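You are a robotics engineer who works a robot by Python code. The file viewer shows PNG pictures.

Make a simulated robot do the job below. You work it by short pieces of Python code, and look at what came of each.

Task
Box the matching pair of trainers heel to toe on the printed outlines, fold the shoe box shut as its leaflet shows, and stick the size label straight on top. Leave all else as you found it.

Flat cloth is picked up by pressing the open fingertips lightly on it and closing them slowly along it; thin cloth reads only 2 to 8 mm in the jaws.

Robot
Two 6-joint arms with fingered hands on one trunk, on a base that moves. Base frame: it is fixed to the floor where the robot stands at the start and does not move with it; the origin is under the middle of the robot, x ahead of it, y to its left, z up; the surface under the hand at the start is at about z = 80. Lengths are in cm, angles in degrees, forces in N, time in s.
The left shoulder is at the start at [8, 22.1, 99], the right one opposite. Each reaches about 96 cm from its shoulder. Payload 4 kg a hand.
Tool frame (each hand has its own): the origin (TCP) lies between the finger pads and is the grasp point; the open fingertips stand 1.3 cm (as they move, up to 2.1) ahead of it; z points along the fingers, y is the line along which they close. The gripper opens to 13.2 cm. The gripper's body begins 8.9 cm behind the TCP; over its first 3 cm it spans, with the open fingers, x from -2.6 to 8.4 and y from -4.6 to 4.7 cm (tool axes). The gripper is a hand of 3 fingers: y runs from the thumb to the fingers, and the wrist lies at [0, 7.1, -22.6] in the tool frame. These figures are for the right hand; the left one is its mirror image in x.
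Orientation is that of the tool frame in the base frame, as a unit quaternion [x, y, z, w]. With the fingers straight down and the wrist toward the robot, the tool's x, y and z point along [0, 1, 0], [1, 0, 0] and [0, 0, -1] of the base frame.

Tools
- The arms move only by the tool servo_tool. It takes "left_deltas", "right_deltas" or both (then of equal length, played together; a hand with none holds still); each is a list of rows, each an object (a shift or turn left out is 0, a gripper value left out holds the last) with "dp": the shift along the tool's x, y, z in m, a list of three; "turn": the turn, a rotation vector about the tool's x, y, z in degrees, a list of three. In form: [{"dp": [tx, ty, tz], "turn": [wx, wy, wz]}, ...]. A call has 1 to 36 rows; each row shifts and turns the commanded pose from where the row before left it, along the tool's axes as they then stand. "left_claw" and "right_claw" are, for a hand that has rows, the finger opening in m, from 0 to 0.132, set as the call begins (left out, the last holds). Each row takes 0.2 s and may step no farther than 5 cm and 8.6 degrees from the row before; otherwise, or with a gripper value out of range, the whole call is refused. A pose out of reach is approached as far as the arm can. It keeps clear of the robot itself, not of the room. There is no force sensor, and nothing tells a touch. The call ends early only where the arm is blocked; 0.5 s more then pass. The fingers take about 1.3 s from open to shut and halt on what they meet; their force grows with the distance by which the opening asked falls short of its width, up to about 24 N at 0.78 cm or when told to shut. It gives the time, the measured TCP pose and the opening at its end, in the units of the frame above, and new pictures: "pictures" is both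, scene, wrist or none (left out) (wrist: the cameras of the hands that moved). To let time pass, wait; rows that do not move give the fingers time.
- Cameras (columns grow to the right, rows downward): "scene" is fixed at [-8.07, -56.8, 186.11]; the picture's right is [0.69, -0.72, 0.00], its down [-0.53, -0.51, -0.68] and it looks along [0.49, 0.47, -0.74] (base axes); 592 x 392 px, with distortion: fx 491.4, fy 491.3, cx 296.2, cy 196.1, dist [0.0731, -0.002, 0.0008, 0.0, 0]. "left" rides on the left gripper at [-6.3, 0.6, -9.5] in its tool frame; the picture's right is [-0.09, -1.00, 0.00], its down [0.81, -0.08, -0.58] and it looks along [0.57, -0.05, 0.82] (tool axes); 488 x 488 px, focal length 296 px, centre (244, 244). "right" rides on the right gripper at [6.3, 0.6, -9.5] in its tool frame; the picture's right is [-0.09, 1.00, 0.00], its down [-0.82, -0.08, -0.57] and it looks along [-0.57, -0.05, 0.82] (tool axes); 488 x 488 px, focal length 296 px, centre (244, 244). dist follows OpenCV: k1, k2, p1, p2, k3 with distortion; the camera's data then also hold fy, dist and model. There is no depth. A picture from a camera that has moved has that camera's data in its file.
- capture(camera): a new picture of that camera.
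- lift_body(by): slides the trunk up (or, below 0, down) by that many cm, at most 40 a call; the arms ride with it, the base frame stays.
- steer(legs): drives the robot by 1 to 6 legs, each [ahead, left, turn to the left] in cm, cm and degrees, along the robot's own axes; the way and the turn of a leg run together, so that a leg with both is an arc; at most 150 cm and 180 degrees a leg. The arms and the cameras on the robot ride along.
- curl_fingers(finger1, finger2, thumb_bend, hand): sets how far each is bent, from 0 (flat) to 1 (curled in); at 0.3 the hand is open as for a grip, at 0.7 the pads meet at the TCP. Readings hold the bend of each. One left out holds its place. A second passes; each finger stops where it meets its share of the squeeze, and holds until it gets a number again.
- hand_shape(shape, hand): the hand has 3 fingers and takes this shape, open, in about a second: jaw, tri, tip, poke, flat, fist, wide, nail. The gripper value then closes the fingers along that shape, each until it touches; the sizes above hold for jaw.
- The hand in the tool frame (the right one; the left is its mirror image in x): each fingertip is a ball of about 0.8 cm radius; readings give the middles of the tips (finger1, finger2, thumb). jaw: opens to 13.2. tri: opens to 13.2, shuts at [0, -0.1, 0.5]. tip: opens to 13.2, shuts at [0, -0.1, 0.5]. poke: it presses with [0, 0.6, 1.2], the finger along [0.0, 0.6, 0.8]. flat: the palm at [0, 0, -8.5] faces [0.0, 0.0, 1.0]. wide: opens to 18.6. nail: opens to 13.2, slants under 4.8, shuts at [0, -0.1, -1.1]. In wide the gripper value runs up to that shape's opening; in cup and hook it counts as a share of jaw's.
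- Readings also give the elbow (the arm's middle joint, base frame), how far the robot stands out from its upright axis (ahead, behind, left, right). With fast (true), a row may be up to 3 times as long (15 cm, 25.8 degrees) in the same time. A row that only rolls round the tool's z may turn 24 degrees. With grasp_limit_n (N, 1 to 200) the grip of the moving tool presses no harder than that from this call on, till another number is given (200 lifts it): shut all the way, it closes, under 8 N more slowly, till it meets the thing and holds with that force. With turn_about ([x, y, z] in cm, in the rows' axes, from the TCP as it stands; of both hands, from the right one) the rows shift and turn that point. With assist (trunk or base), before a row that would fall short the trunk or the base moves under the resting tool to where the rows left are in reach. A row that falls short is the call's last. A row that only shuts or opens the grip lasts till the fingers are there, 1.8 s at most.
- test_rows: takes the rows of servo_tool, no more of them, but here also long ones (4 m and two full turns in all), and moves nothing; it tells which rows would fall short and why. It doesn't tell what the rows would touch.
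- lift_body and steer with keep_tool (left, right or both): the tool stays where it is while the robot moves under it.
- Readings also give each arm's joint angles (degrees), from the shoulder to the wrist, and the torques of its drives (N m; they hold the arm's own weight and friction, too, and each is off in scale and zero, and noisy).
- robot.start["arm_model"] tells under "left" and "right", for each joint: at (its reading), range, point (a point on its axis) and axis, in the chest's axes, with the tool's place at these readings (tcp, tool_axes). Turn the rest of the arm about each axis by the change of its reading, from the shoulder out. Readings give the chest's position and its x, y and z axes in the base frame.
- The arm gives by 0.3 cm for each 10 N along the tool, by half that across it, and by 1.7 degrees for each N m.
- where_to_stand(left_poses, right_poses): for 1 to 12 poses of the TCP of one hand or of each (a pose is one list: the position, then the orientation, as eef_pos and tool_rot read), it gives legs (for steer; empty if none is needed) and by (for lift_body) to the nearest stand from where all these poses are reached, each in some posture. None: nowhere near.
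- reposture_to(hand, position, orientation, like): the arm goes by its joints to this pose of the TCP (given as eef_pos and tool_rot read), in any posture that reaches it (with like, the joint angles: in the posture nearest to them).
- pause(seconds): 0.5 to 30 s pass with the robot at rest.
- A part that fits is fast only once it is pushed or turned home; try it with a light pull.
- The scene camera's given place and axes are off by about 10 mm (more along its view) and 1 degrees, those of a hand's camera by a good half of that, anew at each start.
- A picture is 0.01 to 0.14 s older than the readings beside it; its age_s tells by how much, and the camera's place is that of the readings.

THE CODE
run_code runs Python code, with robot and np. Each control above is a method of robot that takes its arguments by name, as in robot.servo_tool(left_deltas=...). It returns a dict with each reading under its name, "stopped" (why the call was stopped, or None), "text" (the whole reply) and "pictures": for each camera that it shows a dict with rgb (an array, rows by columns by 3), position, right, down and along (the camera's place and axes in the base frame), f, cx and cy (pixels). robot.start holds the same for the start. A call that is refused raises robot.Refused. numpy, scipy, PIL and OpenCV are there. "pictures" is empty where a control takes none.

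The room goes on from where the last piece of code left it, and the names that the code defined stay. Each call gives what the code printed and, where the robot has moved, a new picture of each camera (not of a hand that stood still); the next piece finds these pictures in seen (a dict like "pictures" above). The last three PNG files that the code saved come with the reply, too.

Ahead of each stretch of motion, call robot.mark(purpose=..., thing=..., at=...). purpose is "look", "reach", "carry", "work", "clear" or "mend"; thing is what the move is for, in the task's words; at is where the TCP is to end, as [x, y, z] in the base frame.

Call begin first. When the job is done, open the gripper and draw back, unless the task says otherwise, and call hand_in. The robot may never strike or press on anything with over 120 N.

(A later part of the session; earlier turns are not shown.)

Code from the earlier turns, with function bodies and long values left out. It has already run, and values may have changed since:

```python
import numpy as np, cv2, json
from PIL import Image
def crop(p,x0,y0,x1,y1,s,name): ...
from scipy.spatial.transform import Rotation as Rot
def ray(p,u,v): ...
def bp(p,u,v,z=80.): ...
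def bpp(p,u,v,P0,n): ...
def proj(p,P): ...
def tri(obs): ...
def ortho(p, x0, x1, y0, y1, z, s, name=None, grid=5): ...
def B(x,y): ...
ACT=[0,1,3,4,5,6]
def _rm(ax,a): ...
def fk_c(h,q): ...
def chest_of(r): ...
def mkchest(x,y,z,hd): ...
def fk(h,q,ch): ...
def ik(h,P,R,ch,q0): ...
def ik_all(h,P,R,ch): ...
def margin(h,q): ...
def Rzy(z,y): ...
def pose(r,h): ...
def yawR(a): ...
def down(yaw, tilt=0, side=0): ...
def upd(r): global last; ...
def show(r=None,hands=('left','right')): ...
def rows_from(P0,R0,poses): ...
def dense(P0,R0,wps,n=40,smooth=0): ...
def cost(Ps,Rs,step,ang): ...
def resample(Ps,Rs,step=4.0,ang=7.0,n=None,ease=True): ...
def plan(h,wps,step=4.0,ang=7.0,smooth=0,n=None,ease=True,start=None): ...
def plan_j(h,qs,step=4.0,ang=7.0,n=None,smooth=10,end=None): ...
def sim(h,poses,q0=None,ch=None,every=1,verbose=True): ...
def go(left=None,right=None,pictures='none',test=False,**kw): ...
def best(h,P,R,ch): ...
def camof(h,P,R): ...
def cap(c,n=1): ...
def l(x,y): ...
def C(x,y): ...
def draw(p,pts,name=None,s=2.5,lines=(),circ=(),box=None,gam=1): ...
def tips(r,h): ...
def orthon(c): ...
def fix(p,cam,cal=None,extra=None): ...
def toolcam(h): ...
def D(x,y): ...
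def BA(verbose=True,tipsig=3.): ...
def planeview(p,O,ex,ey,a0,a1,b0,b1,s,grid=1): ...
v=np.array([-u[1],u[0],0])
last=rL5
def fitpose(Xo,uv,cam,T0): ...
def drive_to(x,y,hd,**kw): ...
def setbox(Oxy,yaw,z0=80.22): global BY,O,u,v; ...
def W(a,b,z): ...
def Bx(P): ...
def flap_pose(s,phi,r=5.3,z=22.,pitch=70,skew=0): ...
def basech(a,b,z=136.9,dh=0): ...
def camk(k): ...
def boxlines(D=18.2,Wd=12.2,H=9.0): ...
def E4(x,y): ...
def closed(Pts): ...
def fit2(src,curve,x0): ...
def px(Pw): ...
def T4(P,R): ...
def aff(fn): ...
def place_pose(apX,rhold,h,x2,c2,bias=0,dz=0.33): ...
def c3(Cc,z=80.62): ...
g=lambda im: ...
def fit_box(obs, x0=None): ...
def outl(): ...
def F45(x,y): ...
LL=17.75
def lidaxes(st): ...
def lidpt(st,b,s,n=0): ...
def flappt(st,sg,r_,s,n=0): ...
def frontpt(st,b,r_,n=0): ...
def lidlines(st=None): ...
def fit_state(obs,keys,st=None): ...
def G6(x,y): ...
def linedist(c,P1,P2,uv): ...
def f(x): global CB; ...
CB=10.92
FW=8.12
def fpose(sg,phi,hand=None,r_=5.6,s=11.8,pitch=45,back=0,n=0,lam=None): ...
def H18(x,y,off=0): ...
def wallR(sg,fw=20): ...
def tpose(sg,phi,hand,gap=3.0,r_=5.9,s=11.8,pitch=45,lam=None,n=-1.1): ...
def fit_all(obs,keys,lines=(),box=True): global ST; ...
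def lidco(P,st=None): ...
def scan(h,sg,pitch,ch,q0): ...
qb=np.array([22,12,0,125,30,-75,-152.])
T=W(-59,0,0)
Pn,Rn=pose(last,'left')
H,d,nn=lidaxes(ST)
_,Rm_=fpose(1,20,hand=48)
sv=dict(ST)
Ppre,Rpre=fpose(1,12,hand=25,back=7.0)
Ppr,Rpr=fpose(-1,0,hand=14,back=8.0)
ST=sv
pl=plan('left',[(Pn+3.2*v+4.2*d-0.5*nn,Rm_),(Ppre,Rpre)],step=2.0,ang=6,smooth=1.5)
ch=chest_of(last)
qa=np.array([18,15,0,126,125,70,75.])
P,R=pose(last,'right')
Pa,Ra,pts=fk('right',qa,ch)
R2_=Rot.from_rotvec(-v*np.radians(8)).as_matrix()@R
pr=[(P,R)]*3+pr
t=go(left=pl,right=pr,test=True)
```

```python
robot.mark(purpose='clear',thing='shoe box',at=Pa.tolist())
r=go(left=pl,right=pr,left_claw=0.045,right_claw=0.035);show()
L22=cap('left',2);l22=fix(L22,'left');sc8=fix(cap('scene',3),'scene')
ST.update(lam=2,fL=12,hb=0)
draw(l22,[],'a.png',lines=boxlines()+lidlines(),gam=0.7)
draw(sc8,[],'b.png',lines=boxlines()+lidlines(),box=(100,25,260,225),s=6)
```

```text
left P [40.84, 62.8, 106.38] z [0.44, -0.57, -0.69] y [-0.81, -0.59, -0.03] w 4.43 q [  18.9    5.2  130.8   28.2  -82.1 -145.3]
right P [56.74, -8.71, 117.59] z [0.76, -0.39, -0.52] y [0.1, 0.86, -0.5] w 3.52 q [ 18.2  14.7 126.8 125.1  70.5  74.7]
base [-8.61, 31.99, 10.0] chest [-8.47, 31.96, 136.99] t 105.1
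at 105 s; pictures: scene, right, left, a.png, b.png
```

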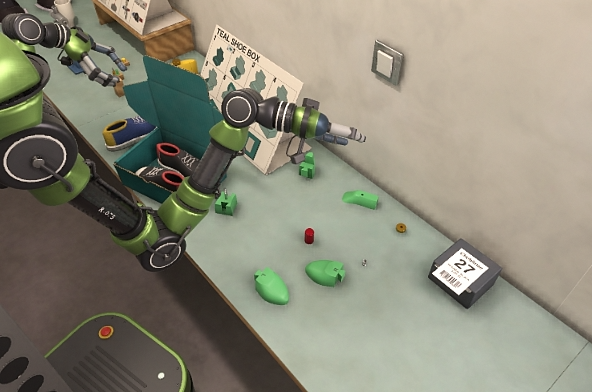

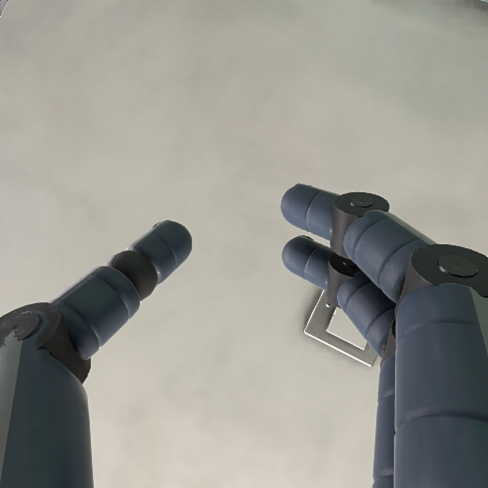

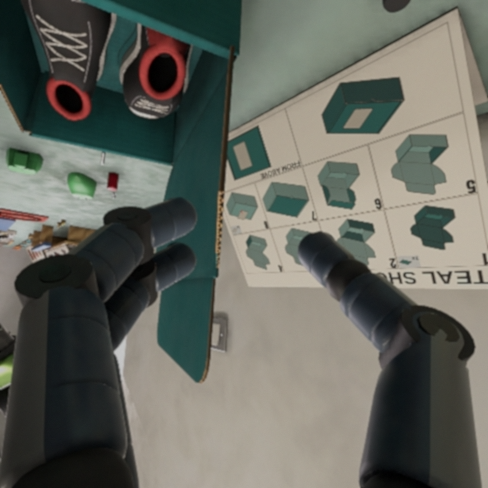

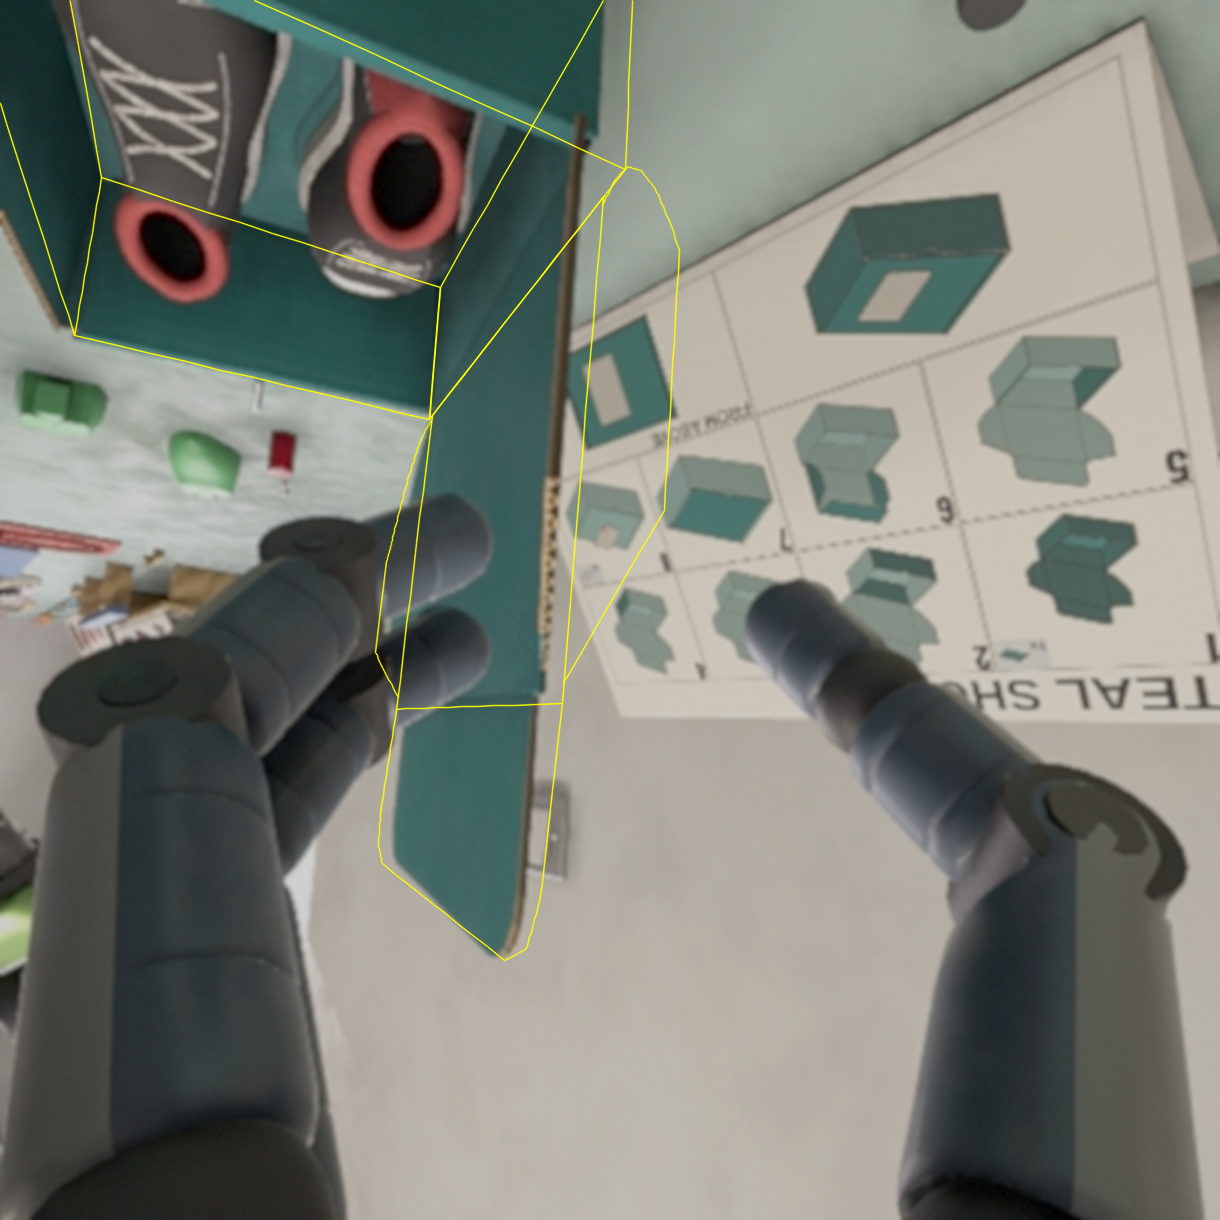

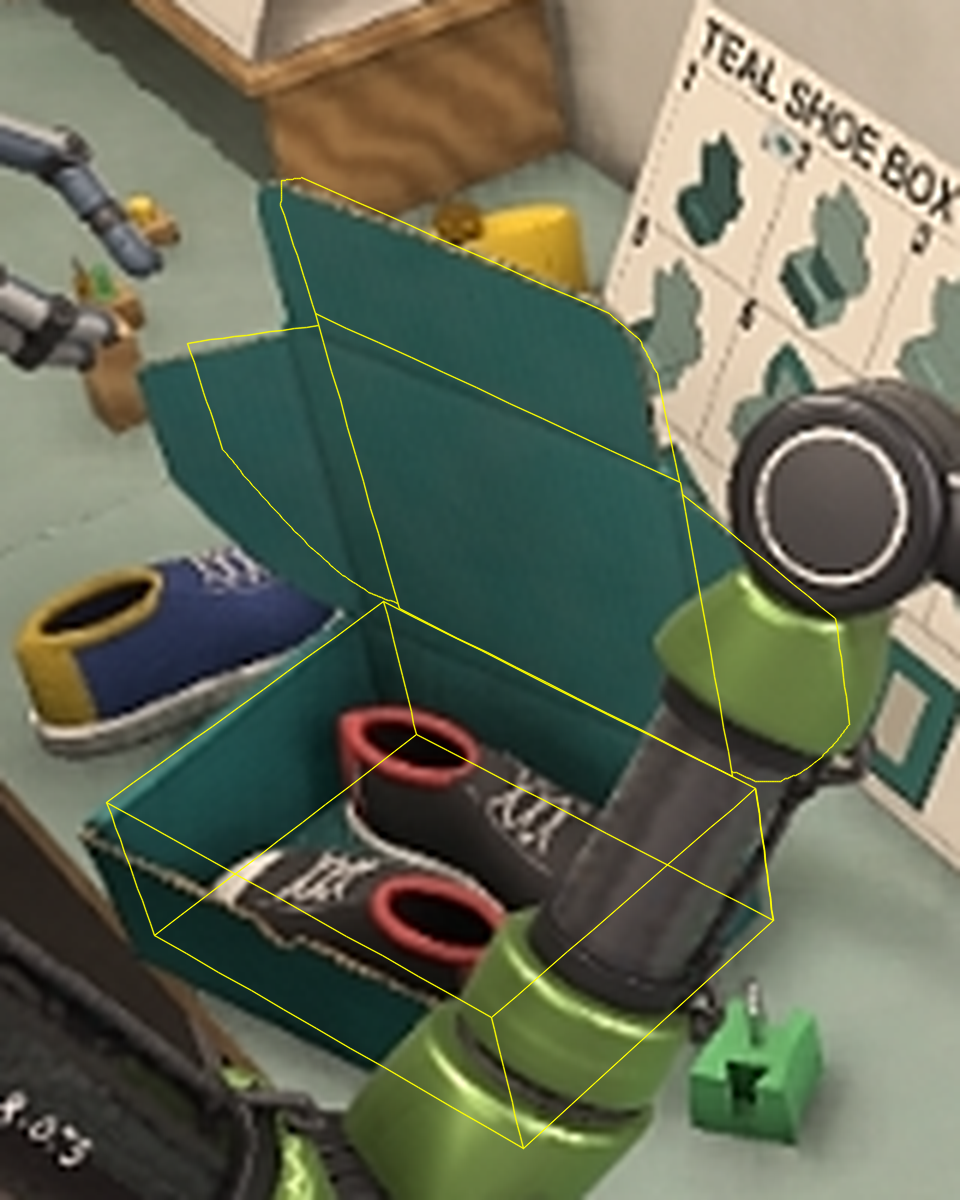

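```python
np.set_printoptions(precision=2,suppress=True,linewidth=200)
ST.update(fL=20)
fit_all([(l22,lambda s:flappt(s,1,FW,13.9,-0.15),*l(548,478)),(l22,lambda s:flappt(s,1,FW,7.65,-0.15),*l(573,215)),(l22,lambda s:W(0,12.2,9.05),*l(597,137)),(l22,lambda s:W(0,-12.2,9.05),*l(432,419)),(l22,lambda s:lidpt(s,CB,LL),*l(540,691)),
 (sc8,lambda s:W(-18.2,12.2,0.08),*G6(122,950)),(sc8,lambda s:flappt(s,1,FW,13.9),*G6(137,372)),(sc8,lambda s:frontpt(s,9.6,7.8),*G6(262,186)),(sc8,lambda s:flappt(s,1,0,17.1),*G6(292,333))],['hb','lam','fL','psi'])
ch=chest_of(last)
qb=np.array([24,17,0,121,38,-84,-153.]);Pb,Rb,pts=fk('right',qb,ch);print(Pb,Bx(Pb),Rb[:,2],pts[5])
Pq,Rq=fpose(-1,0,hand=14,back=14.0);print(Pq,Bx(Pq),best('right',Pq,Rq,ch))
```

```text
box [48.05 43.48] 13.79 {'hb': 0.49, 'lam': 2.45, 'fL': 23.44, 'fR': 0, 'psi': 2.87}
res [-0.4  1.2  0.6 -5.7 -0.   0.8 -1.2 -1.4  0.   4.   4.5  1.1  1.3  0.6 -0.7 -0.9 -0.  -0.6]
[ 53.47  16.61 110.68] [ -1.14 -27.38  30.46] [ 0.2   0.71 -0.68] [ 42.06   1.79 125.15]
[ 51.37  17.07 111.36] [ -3.07 -26.43  31.14] [  25.   21.  119.   44.  -93. -156.] m16 | [  25.   21.  119. -136.   93.   24.] m22
at 105 s; pictures: none, as the robot has not moved
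```

```python
qb=np.array([33,24,0,114,48,-88,-158.]);Pb,Rb,pts=fk('right',qb,ch);print(Pb,Bx(Pb),Rb[:,2],pts[5])
robot.mark(purpose='reach',thing='right side flap of the lid',at=Pb.tolist())
try:
    r=upd(robot.reposture_to(hand='right',position=Pb.tolist(),orientation=Rot.from_matrix(Rb).as_quat().tolist(),like=qb.tolist()));show();print(r['text'][-300:])
except robot.Refused as e: print('refused',e)
```

```text
[ 54.85   9.84 113.3 ] [ -1.41 -34.29  33.08] [ 0.18  0.73 -0.65] [ 43.85  -5.81 127.19]
left P [40.84, 62.78, 106.39] z [0.44, -0.57, -0.69] y [-0.81, -0.59, -0.03] w 4.43 q [  19.     5.2  130.8   28.2  -82.1 -145.3]
right P [54.88, 9.98, 113.28] z [0.18, 0.74, -0.65] y [-0.98, 0.13, -0.13] w 3.52 q [  33.2   23.8  114.7   48.2  -88.2 -157.6]
base [-8.61, 31.99, 10.0] chest [-8.36, 31.94, 136.85] t 110.9
8, 0.61, -0.1]
right_elbow: [20.31, 4.15, 104.02]
trunk travel left (down, up): [-62.2, 21.8]
robot x, y, heading: [-8.61, 31.99, 10.0]
stands out: [64.1, 29.0, 38.4, 52.4]
chest position: [-8.36, 31.94, 136.85]
chest axes: [[0.985, 0.1727, -0.0022], [-0.1727, 0.985, 0.0004], [0.0023, -0.0001, 1.0]]
at 111 s; pictures: scene, right
```

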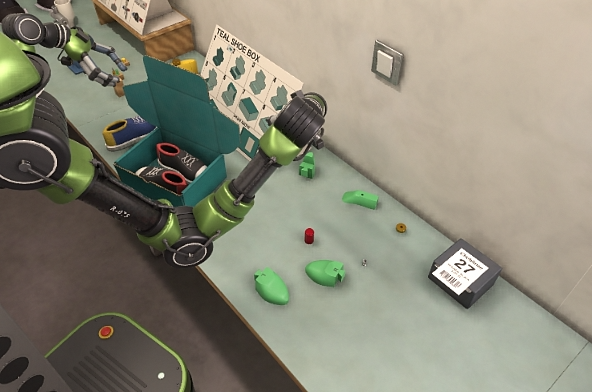

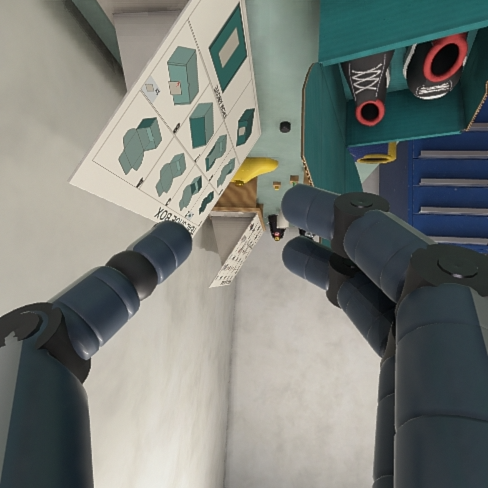

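```python
R20=cap('right',2);r20=fix(R20,'right');L23=cap('left',2);l23=fix(L23,'left')
draw(r20,[],'a.png',lines=boxlines()+lidlines(),gam=0.7,box=(240,0,488,260),s=5)
draw(l23,[],'b.png',lines=boxlines()+lidlines(),gam=0.7,box=(0,0,300,400),s=3.2)
```

```text
at 111 s; pictures: a.png, b.png
```

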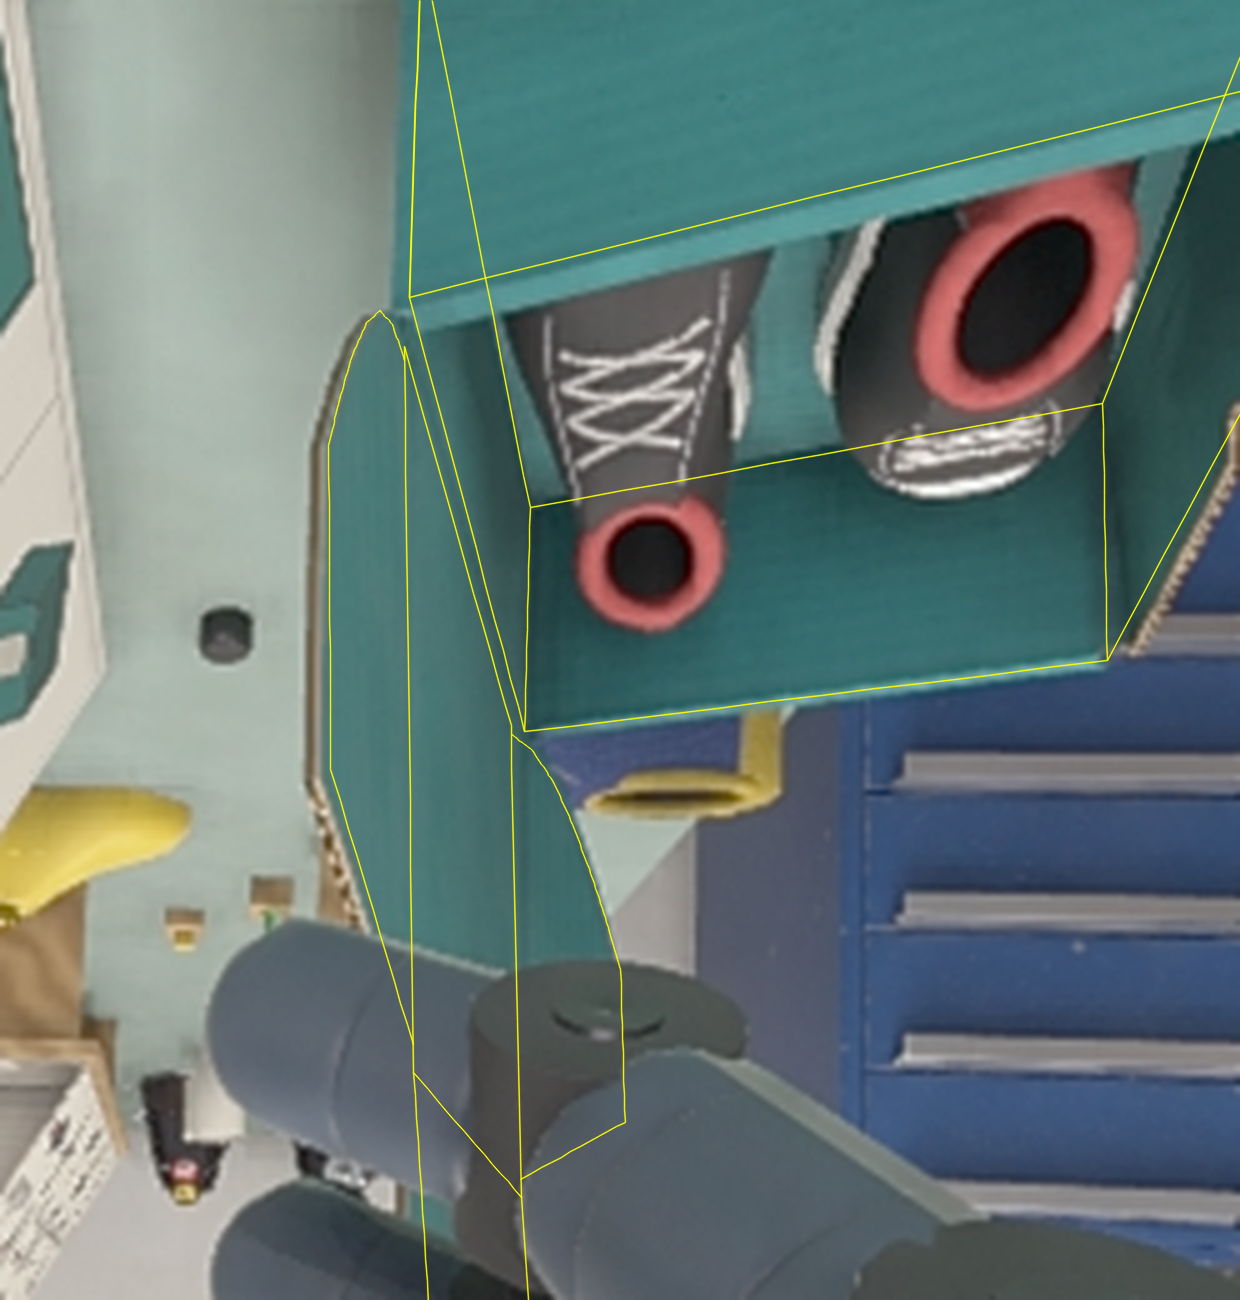

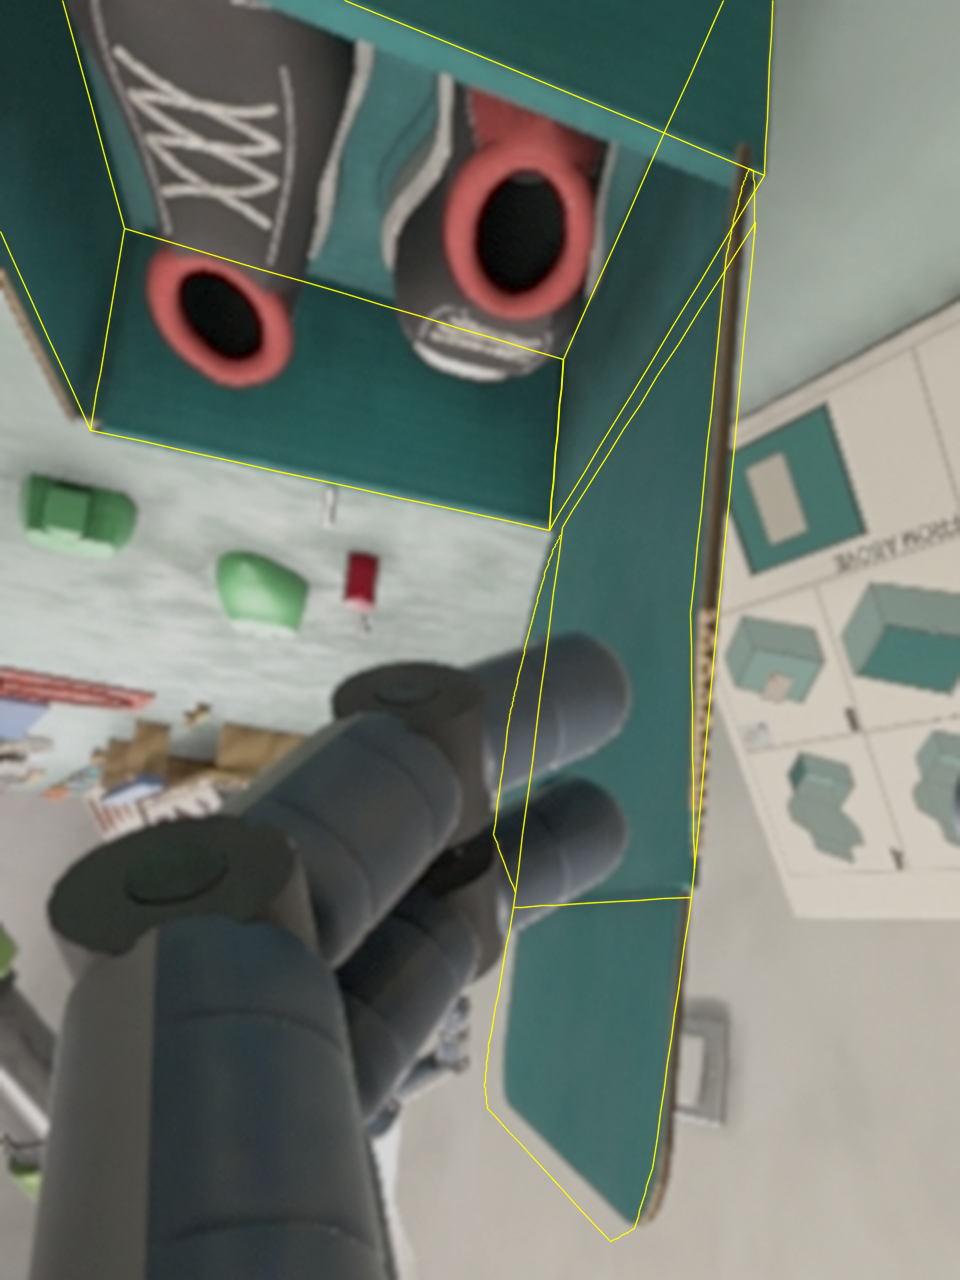

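```python
def K5(x,y): return (240+x/5,y/5)
def K3(x,y): return (x/3.2,y/3.2)
fit_all([(l23,lambda s:flappt(s,1,FW,13.9,-0.15),*K3(707,612)),(l23,lambda s:W(0,12.2,9.05),*K3(764,176)),(l23,lambda s:W(0,-12.2,9.05),*K3(551,533)),(l23,lambda s:lidpt(s,CB,LL),*K3(690,885)),
 (l23,lambda s:frontpt(s,-9.8,7.7),*K3(506,1100)),
 (r20,lambda s:flappt(s,-1,FW,13.9,-0.15),*K5(313,785)),(r20,lambda s:flappt(s,-1,FW,7.65,-0.15),*K5(318,445)),(r20,lambda s:W(0,-12.2,9.05),*K5(392,305)),(r20,lambda s:W(0,12.2,9.05),*K5(521,737)),(r20,lambda s:W(-18.2,12.2,9.05),*K5(1110,662)),
 (sc8,lambda s:W(-18.2,12.2,0.08),*G6(122,950)),(sc8,lambda s:flappt(s,1,FW,13.9),*G6(137,372)),(sc8,lambda s:frontpt(s,9.6,7.8),*G6(262,186))],['hb','lam','fL','fR','psi'])
np.set_printoptions(precision=1,suppress=True,linewidth=200)
ch=chest_of(last);print('base',Bx(ch[0]))
RP=6.0
q={'left':np.array(last['left_joint angles']),'right':np.array(last['right_joint angles'])}
for ph,hd in [(0,5),(20,28),(40,48),(60,64),(75,72),(90,76)]:
    o=[]
    for h,sg in (('left',1),('right',-1)):
        qq,e=ik(h,*fpose(sg,ph,hand=hd,r_=RP,lam=0,n=-0.15),ch,q[h]);q[h]=qq;pts=fk(h,qq,ch)[2];o.append((qq[ACT].round(0),round(e,1),Bx(pts[5]),Bx(pts[3])))
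    print(ph,hd,*o[0],'|',*o[1])
```

```text
box [48.13 43.65] 14.49 {'hb': 0.25, 'lam': 1.96, 'fL': 21.52, 'fR': 0.35, 'psi': -0.33}
res [-0.1  0.4  0.6 -1.2  1.4 -0.5 -0.2  3.7 -1.5 -0.9  0.4 -2.  -0.3  1.6  1.4  0.3  1.  -0.5 -0.2 -0.2  4.7  1.4  0.2 -0.2  0.6 -2.9]
base [-57.6   2.8  56.6]
0 5 [  16.   11.  115.   38.  -81. -160.] 0.0 [-8.2 32.5 37.3] [-37.6  26.4  20.5] | [  12.   17.  106.   42.  -82. -164.] 0.0 [ -8.2 -32.5  37.3] [-37.7 -23.9  21.9]
20 28 [  11.   -1.  129.   16.  -73. -138.] 0.0 [-15.7  27.7  37.3] [-44.7  24.6  19.1] | [   8.    5.  122.   21.  -74. -143.] 0.0 [-15.7 -27.7  37.3] [-44.5 -21.3  19.7]
40 48 [  -2.   -8.  136.  -12.  -73. -111.] 0.0 [-20.5  21.2  37.3] [-49.4  24.4  19. ] | [  -2.   -3.  131.   -5.  -71. -118.] 0.0 [-20.5 -21.2  37.3] [-49.6 -19.9  19. ]
60 64 [-16.  -9. 137. -36. -82. -89.] 0.0 [-22.7  14.8  37.3] [-50.1  24.9  19. ] | [-14.  -5. 134. -28. -78. -96.] 0.0 [-22.7 -14.8  37.3] [-51.4 -19.8  19. ]
75 72 [-24.  -7. 136. -47. -91. -80.] 0.0 [-23.3  10.9  37.3] [-49.   24.7  19. ] | [-22.  -5. 133. -40. -85. -86.] 0.0 [-23.3 -10.9  37.3] [-51.1 -19.6  19. ]
90 76 [-28.  -5. 134. -52. -96. -76.] 0.0 [-23.4   8.1  37.3] [-47.8  24.   19. ] | [-27.  -4. 132. -46. -90. -81.] 0.0 [-23.4  -8.1  37.3] [-50.3 -19.3  19. ]
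at 111 s; pictures: none, as the robot has not moved
```

```python
RP=5.7;SP=11.7
PL0,RL0=fpose(1,ST['fL'],hand=ST['fL']+3,r_=RP,s=SP,n=-0.15);PR0,RR0=fpose(-1,0,hand=5,r_=RP,s=SP,n=-0.15)
pr=plan('right',[(PR0-RR0[:,2]*8,RR0),(PR0,RR0)],step=2.6,smooth=2)
pl=plan('left',[(PL0-RL0[:,2]*5.5,RL0),(PL0,RL0)],n=len(pr),smooth=1)
print(sim('left',pl,verbose=False),sim('right',pr,verbose=False))
robot.mark(purpose='reach',thing='side flaps of the lid',at=PR0.tolist())
r=go(left=pl,right=pr,left_claw=0.035);show()
L24=cap('left',1);R21=cap('right',1)
Image.fromarray(np.hstack([draw(fix(L24,'left'),[],lines=boxlines()+lidlines(),gam=0.7,s=1.8),draw(fix(R21,'right'),[],lines=boxlines()+lidlines(),gam=0.7,s=1.8)])).save('a.png')
print(lidco(tips(last,'left')),lidco(tips(last,'right')))
```

```text
(array([  11.5,   -1.5,    0. ,  128.6,   20. ,  -71.1, -141.9]), np.float64(6.785141915502214e-11), np.float64(13.861865206894407)) (array([  11.8,   15.2,    0. ,  107.8,   42.2,  -80.1, -165.3]), np.float64(3.4813534835107223e-10), np.float64(6.740562713658193))
left P [41.73, 59.29, 101.31] z [0.46, -0.55, -0.7] y [-0.78, -0.62, -0.03] w 3.51 q [  11.8   -1.4  128.3   20.8  -71.2 -142.5]
right P [51.91, 26.97, 101.36] z [-0.09, 0.7, -0.71] y [-0.99, -0.16, -0.03] w 3.52 q [  11.9   14.9  108.5   42.1  -80.6 -165.3]
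base [-8.61, 31.99, 10.0] chest [-8.37, 31.98, 136.85] t 113.5
[[16.1 10.7  4.4]
 [14.7 12.5  3.8]
 [17.5 11.6 -0.4]] [[-17.4  10.7   2.7]
 [-15.7  12.4   2.6]
 [-17.1  11.7  -2.6]]
at 113 s; pictures: scene, right, left, a.png
```

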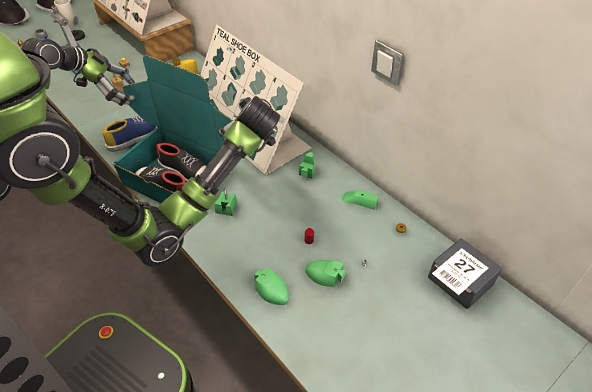

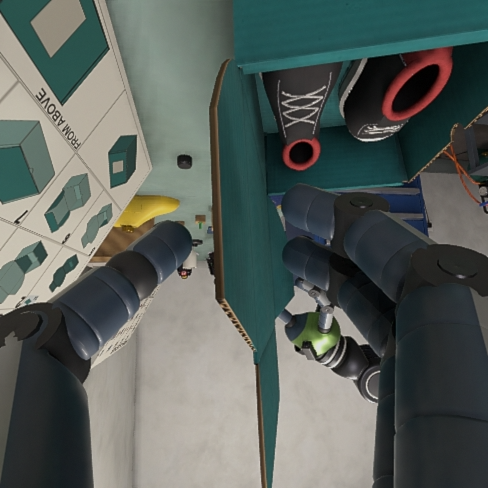

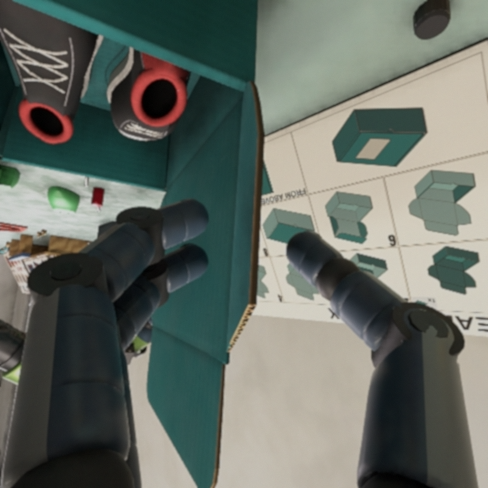

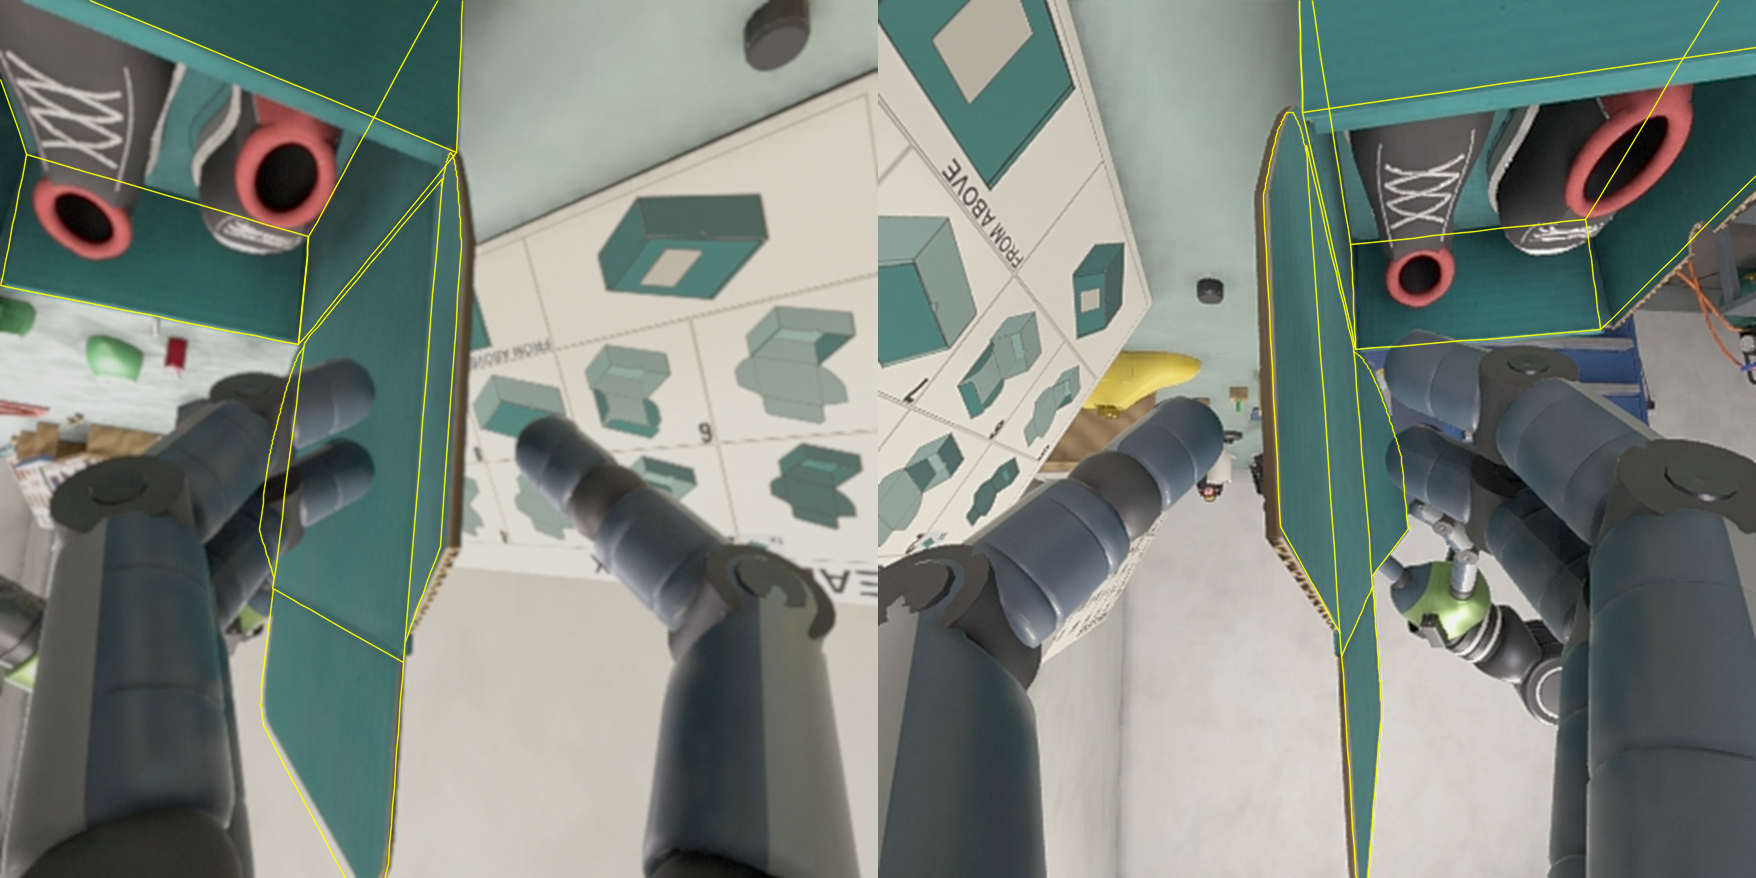

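```python
r=go(left=[pose(last,'left')],right=[pose(last,'right')],left_claw=0.0,right_claw=0.0,grasp_limit_n=200)
print(r['left_gripper_width'],r['left_fingertips'],r['right_gripper_width'],r['right_fingertips'])
hdf=lambda ph:np.interp(ph,[0,6,20,40,60,80,90],[5,13,30,49,65,76,78])
ts=np.array([0.04,0.11,0.19,0.28,0.37,0.46,0.55,0.64,0.73,0.82,0.9,0.96,1.0])
f0=ST['fL']
pl=[fpose(1,f0+(80-f0)*t,hand=min(hdf(f0+(80-f0)*t),f0+3+200*t),r_=RP,s=SP,n=-0.15,lam=2-2*t) for t in ts]
pr=[fpose(-1,80*t,hand=hdf(80*t),r_=RP,s=SP,n=-0.15,lam=2-2*t) for t in ts]
t=go(left=pl,right=pr,test=True);print(t)
if t.startswith('every row'):
    robot.mark(purpose='work',thing='side flaps of the lid',at=pr[-1][0].tolist())
    r=go(left=pl,right=pr);show();print(r['left_fingertips'],r['right_fingertips'])
    ST.update(fL=80,fR=80,lam=0)
    L25=cap('left',1);R22=cap('right',1)
    Image.fromarray(np.hstack([draw(fix(L25,'left'),[],lines=boxlines()+lidlines(),gam=0.7,s=1.8),draw(fix(R22,'right'),[],lines=boxlines()+lidlines(),gam=0.7,s=1.8)])).save('a.png')
```

```text
0.02 [[-1.23, 0.61, 0.5], [1.17, 0.68, 0.53], [-0.02, -0.67, 0.25]] 0.24 [[1.11, 0.58, 0.48], [-1.17, 0.71, 0.34], [-0.02, -0.74, 0.24]]
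every row is in reach
left fingertips at the last pose, as now bent (base frame): [[39.0, 53.2, 100.2], [40.7, 53.1, 101.9], [39.6, 54.5, 101.2]]
right fingertips at the last pose, as now bent (base frame): [[45.0, 30.7, 100.5], [46.4, 31.6, 102.2], [46.3, 29.8, 101.4]]
left P [39.6, 53.8, 101.41] z [0.71, 0.02, -0.71] y [0.02, -1.0, -0.01] w 0.02 q [-27.1  -5.4 133.6 -51.7 -95.  -76. ]
right P [45.7, 30.31, 101.81] z [0.63, 0.34, -0.7] y [-0.47, 0.88, 0.0] w 0.1 q [-24.6  -3.7 132.4 -44.4 -88.  -82. ]
base [-8.61, 31.99, 10.0] chest [-8.47, 32.05, 136.92] t 119.4
[[-1.18, 0.75, 0.5], [1.18, 0.55, 0.51], [-0.02, -0.67, 0.25]] [[1.14, 0.45, 0.5], [-1.22, 0.6, 0.41], [-0.02, -0.74, 0.24]]
at 119 s; pictures: scene, right, left, a.png
```

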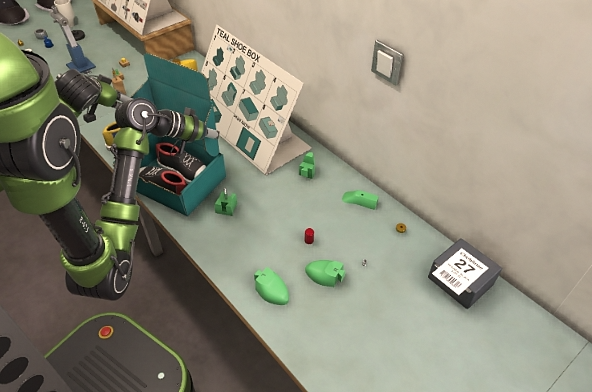

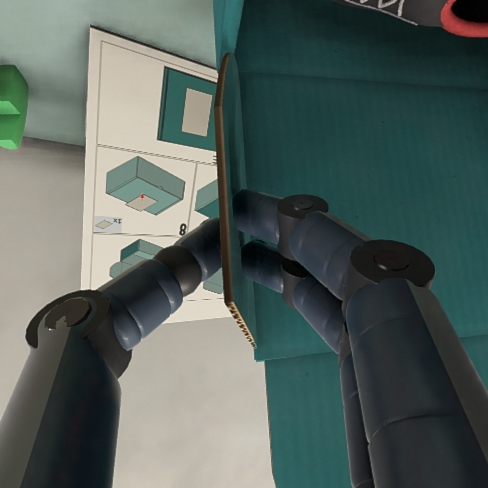

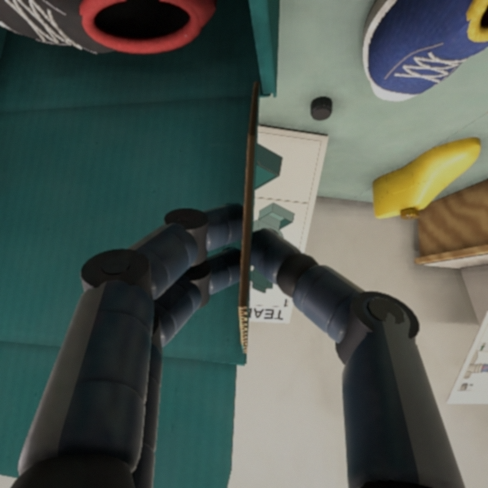

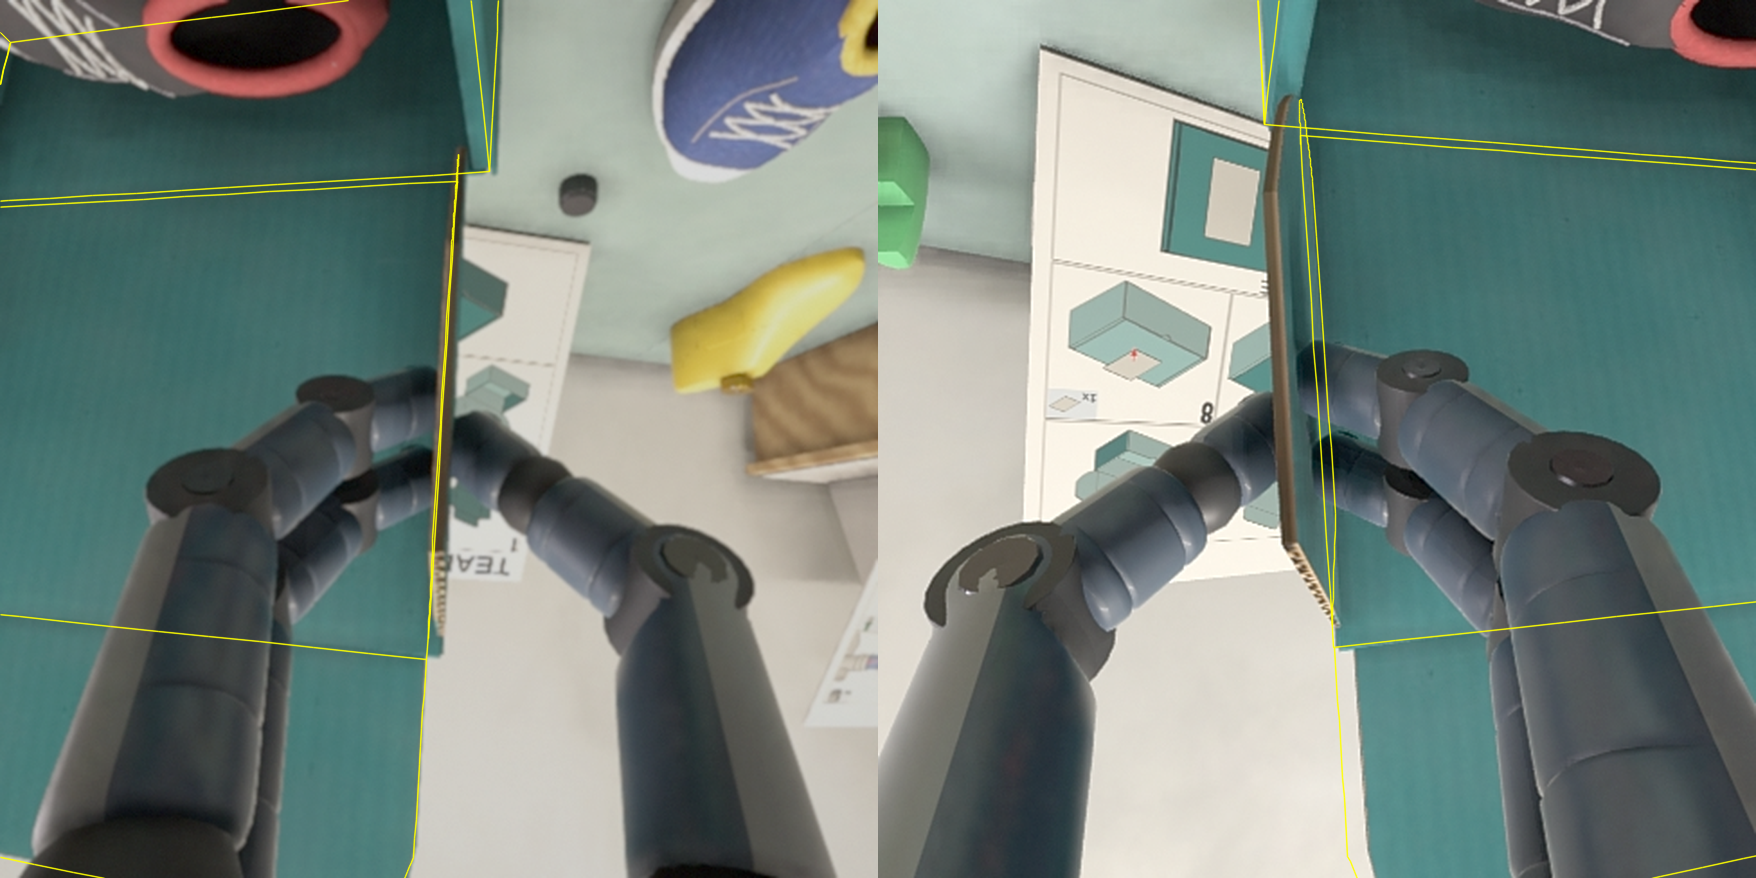

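```python
pl=[fpose(1,ph,hand=76,r_=RP,s=SP,n=-0.15,lam=0) for ph in (85,91,96)]
pr=[fpose(-1,ph,hand=76,r_=RP,s=SP,n=-0.15,lam=0) for ph in (85,91,97)]
r=go(left=pl,right=pr)
seq=[(92,73),(99,70),(105,67),(109,65),(109,65)]
pl=[tpose(1,ph,hd,gap=2.0,r_=RP,s=SP,lam=0,n=-1.0) for ph,hd in seq]
pr=[tpose(-1,ph+1,hd,gap=2.0,r_=RP,s=SP,lam=0,n=-1.0) for ph,hd in seq]
r=go(left=pl,right=pr,left_claw=0.02,right_claw=0.02);show();print(r['left_fingertips'],r['right_fingertips'])
ST.update(fL=109,fR=109,lam=0)
L26=cap('left',1);R23=cap('right',1)
Image.fromarray(np.hstack([draw(fix(L26,'left'),[],lines=boxlines()+lidlines(),gam=0.7,s=1.8),draw(fix(R23,'right'),[],lines=boxlines()+lidlines(),gam=0.7,s=1.8)])).save('a.png')
```

```text
left P [39.41, 50.04, 101.6] z [0.69, -0.13, -0.71] y [-0.19, -0.98, 0.0] w 2.4 q [-28.4  -6.5 135.4 -45.1 -89.5 -81.7]
right P [43.79, 33.9, 101.52] z [0.54, 0.45, -0.71] y [-0.64, 0.77, -0.0] w 2.29 q [-26.6  -4.9 133.4 -38.2 -83.6 -87.9]
base [-8.61, 31.99, 10.0] chest [-8.59, 32.01, 136.91] t 122.4
[[-1.23, 1.78, 0.46], [1.18, 1.72, 0.56], [0.01, -2.22, 0.42]] [[1.17, 1.81, 0.6], [-1.2, 1.81, 0.48], [-0.05, -2.32, 0.37]]
at 123 s; pictures: scene, right, left, a.png
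```

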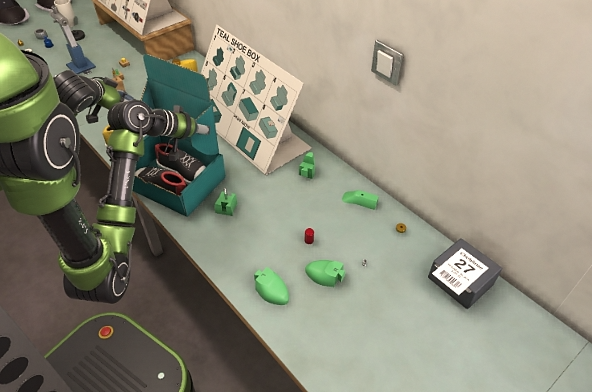

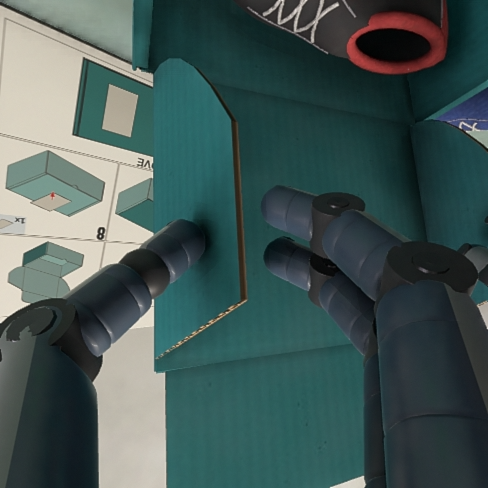

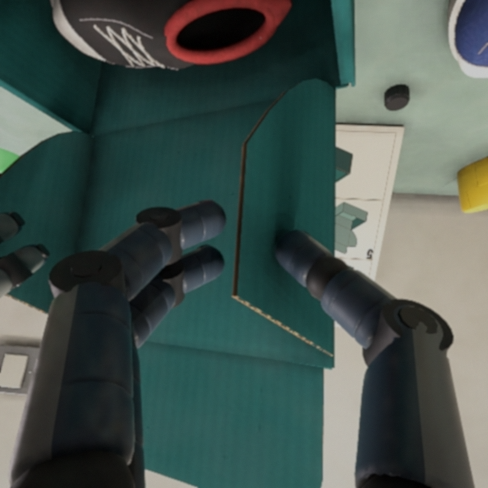

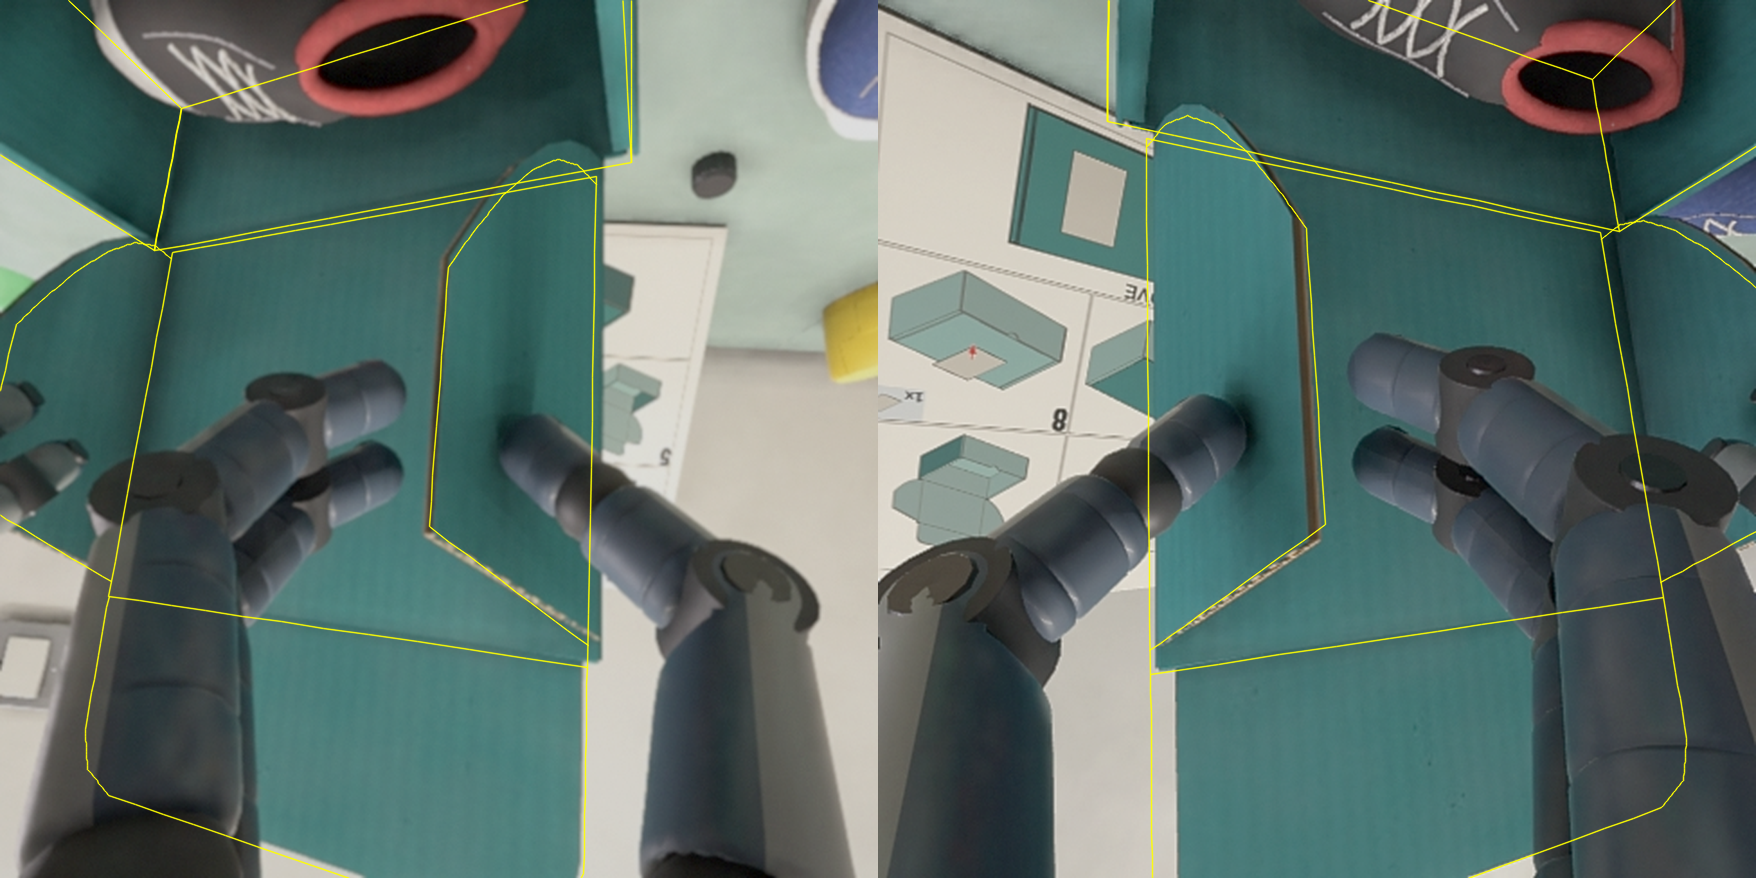

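```python
seq=[(102,67),(93,70),(84,73),(76,76),(73,77)]
pl=[tpose(1,ph,hd,gap=3.2,r_=RP,s=SP,lam=0,n=-1.0) for ph,hd in seq]
pr=[tpose(-1,ph,hd,gap=3.2,r_=RP,s=SP,lam=0,n=-1.0) for ph,hd in seq]
r=go(left=pl,right=pr,left_claw=0.032,right_claw=0.032);show();print(r['left_fingertips'],r['right_fingertips'])
ST.update(fL=88,fR=88,lam=0)
L27=cap('left',2);R24=cap('right',2);l27=fix(L27,'left');r24=fix(R24,'right')
Image.fromarray(np.hstack([draw(l27,[],lines=boxlines()+lidlines(),gam=0.7,s=1.8),draw(r24,[],lines=boxlines()+lidlines(),gam=0.7,s=1.8)])).save('a.png')
```

```text
left P [39.68, 52.95, 101.55] z [0.71, 0.02, -0.71] y [0.02, -1.0, 0.0] w 3.29 q [-28.7  -4.4 133.  -52.6 -96.3 -75.1]
right P [45.24, 31.43, 101.32] z [0.62, 0.33, -0.71] y [-0.46, 0.89, 0.0] w 3.22 q [-27.2  -3.  131.2 -46.3 -90.1 -80.4]
base [-8.61, 31.99, 10.0] chest [-8.54, 32.0, 136.91] t 125.4
[[-1.18, 2.39, 0.47], [1.23, 2.48, 0.47], [0.09, -2.6, 0.37]] [[1.19, 2.38, 0.6], [-1.18, 2.41, 0.52], [0.04, -2.47, 0.4]]
at 125 s; pictures: scene, right, left, a.png
```

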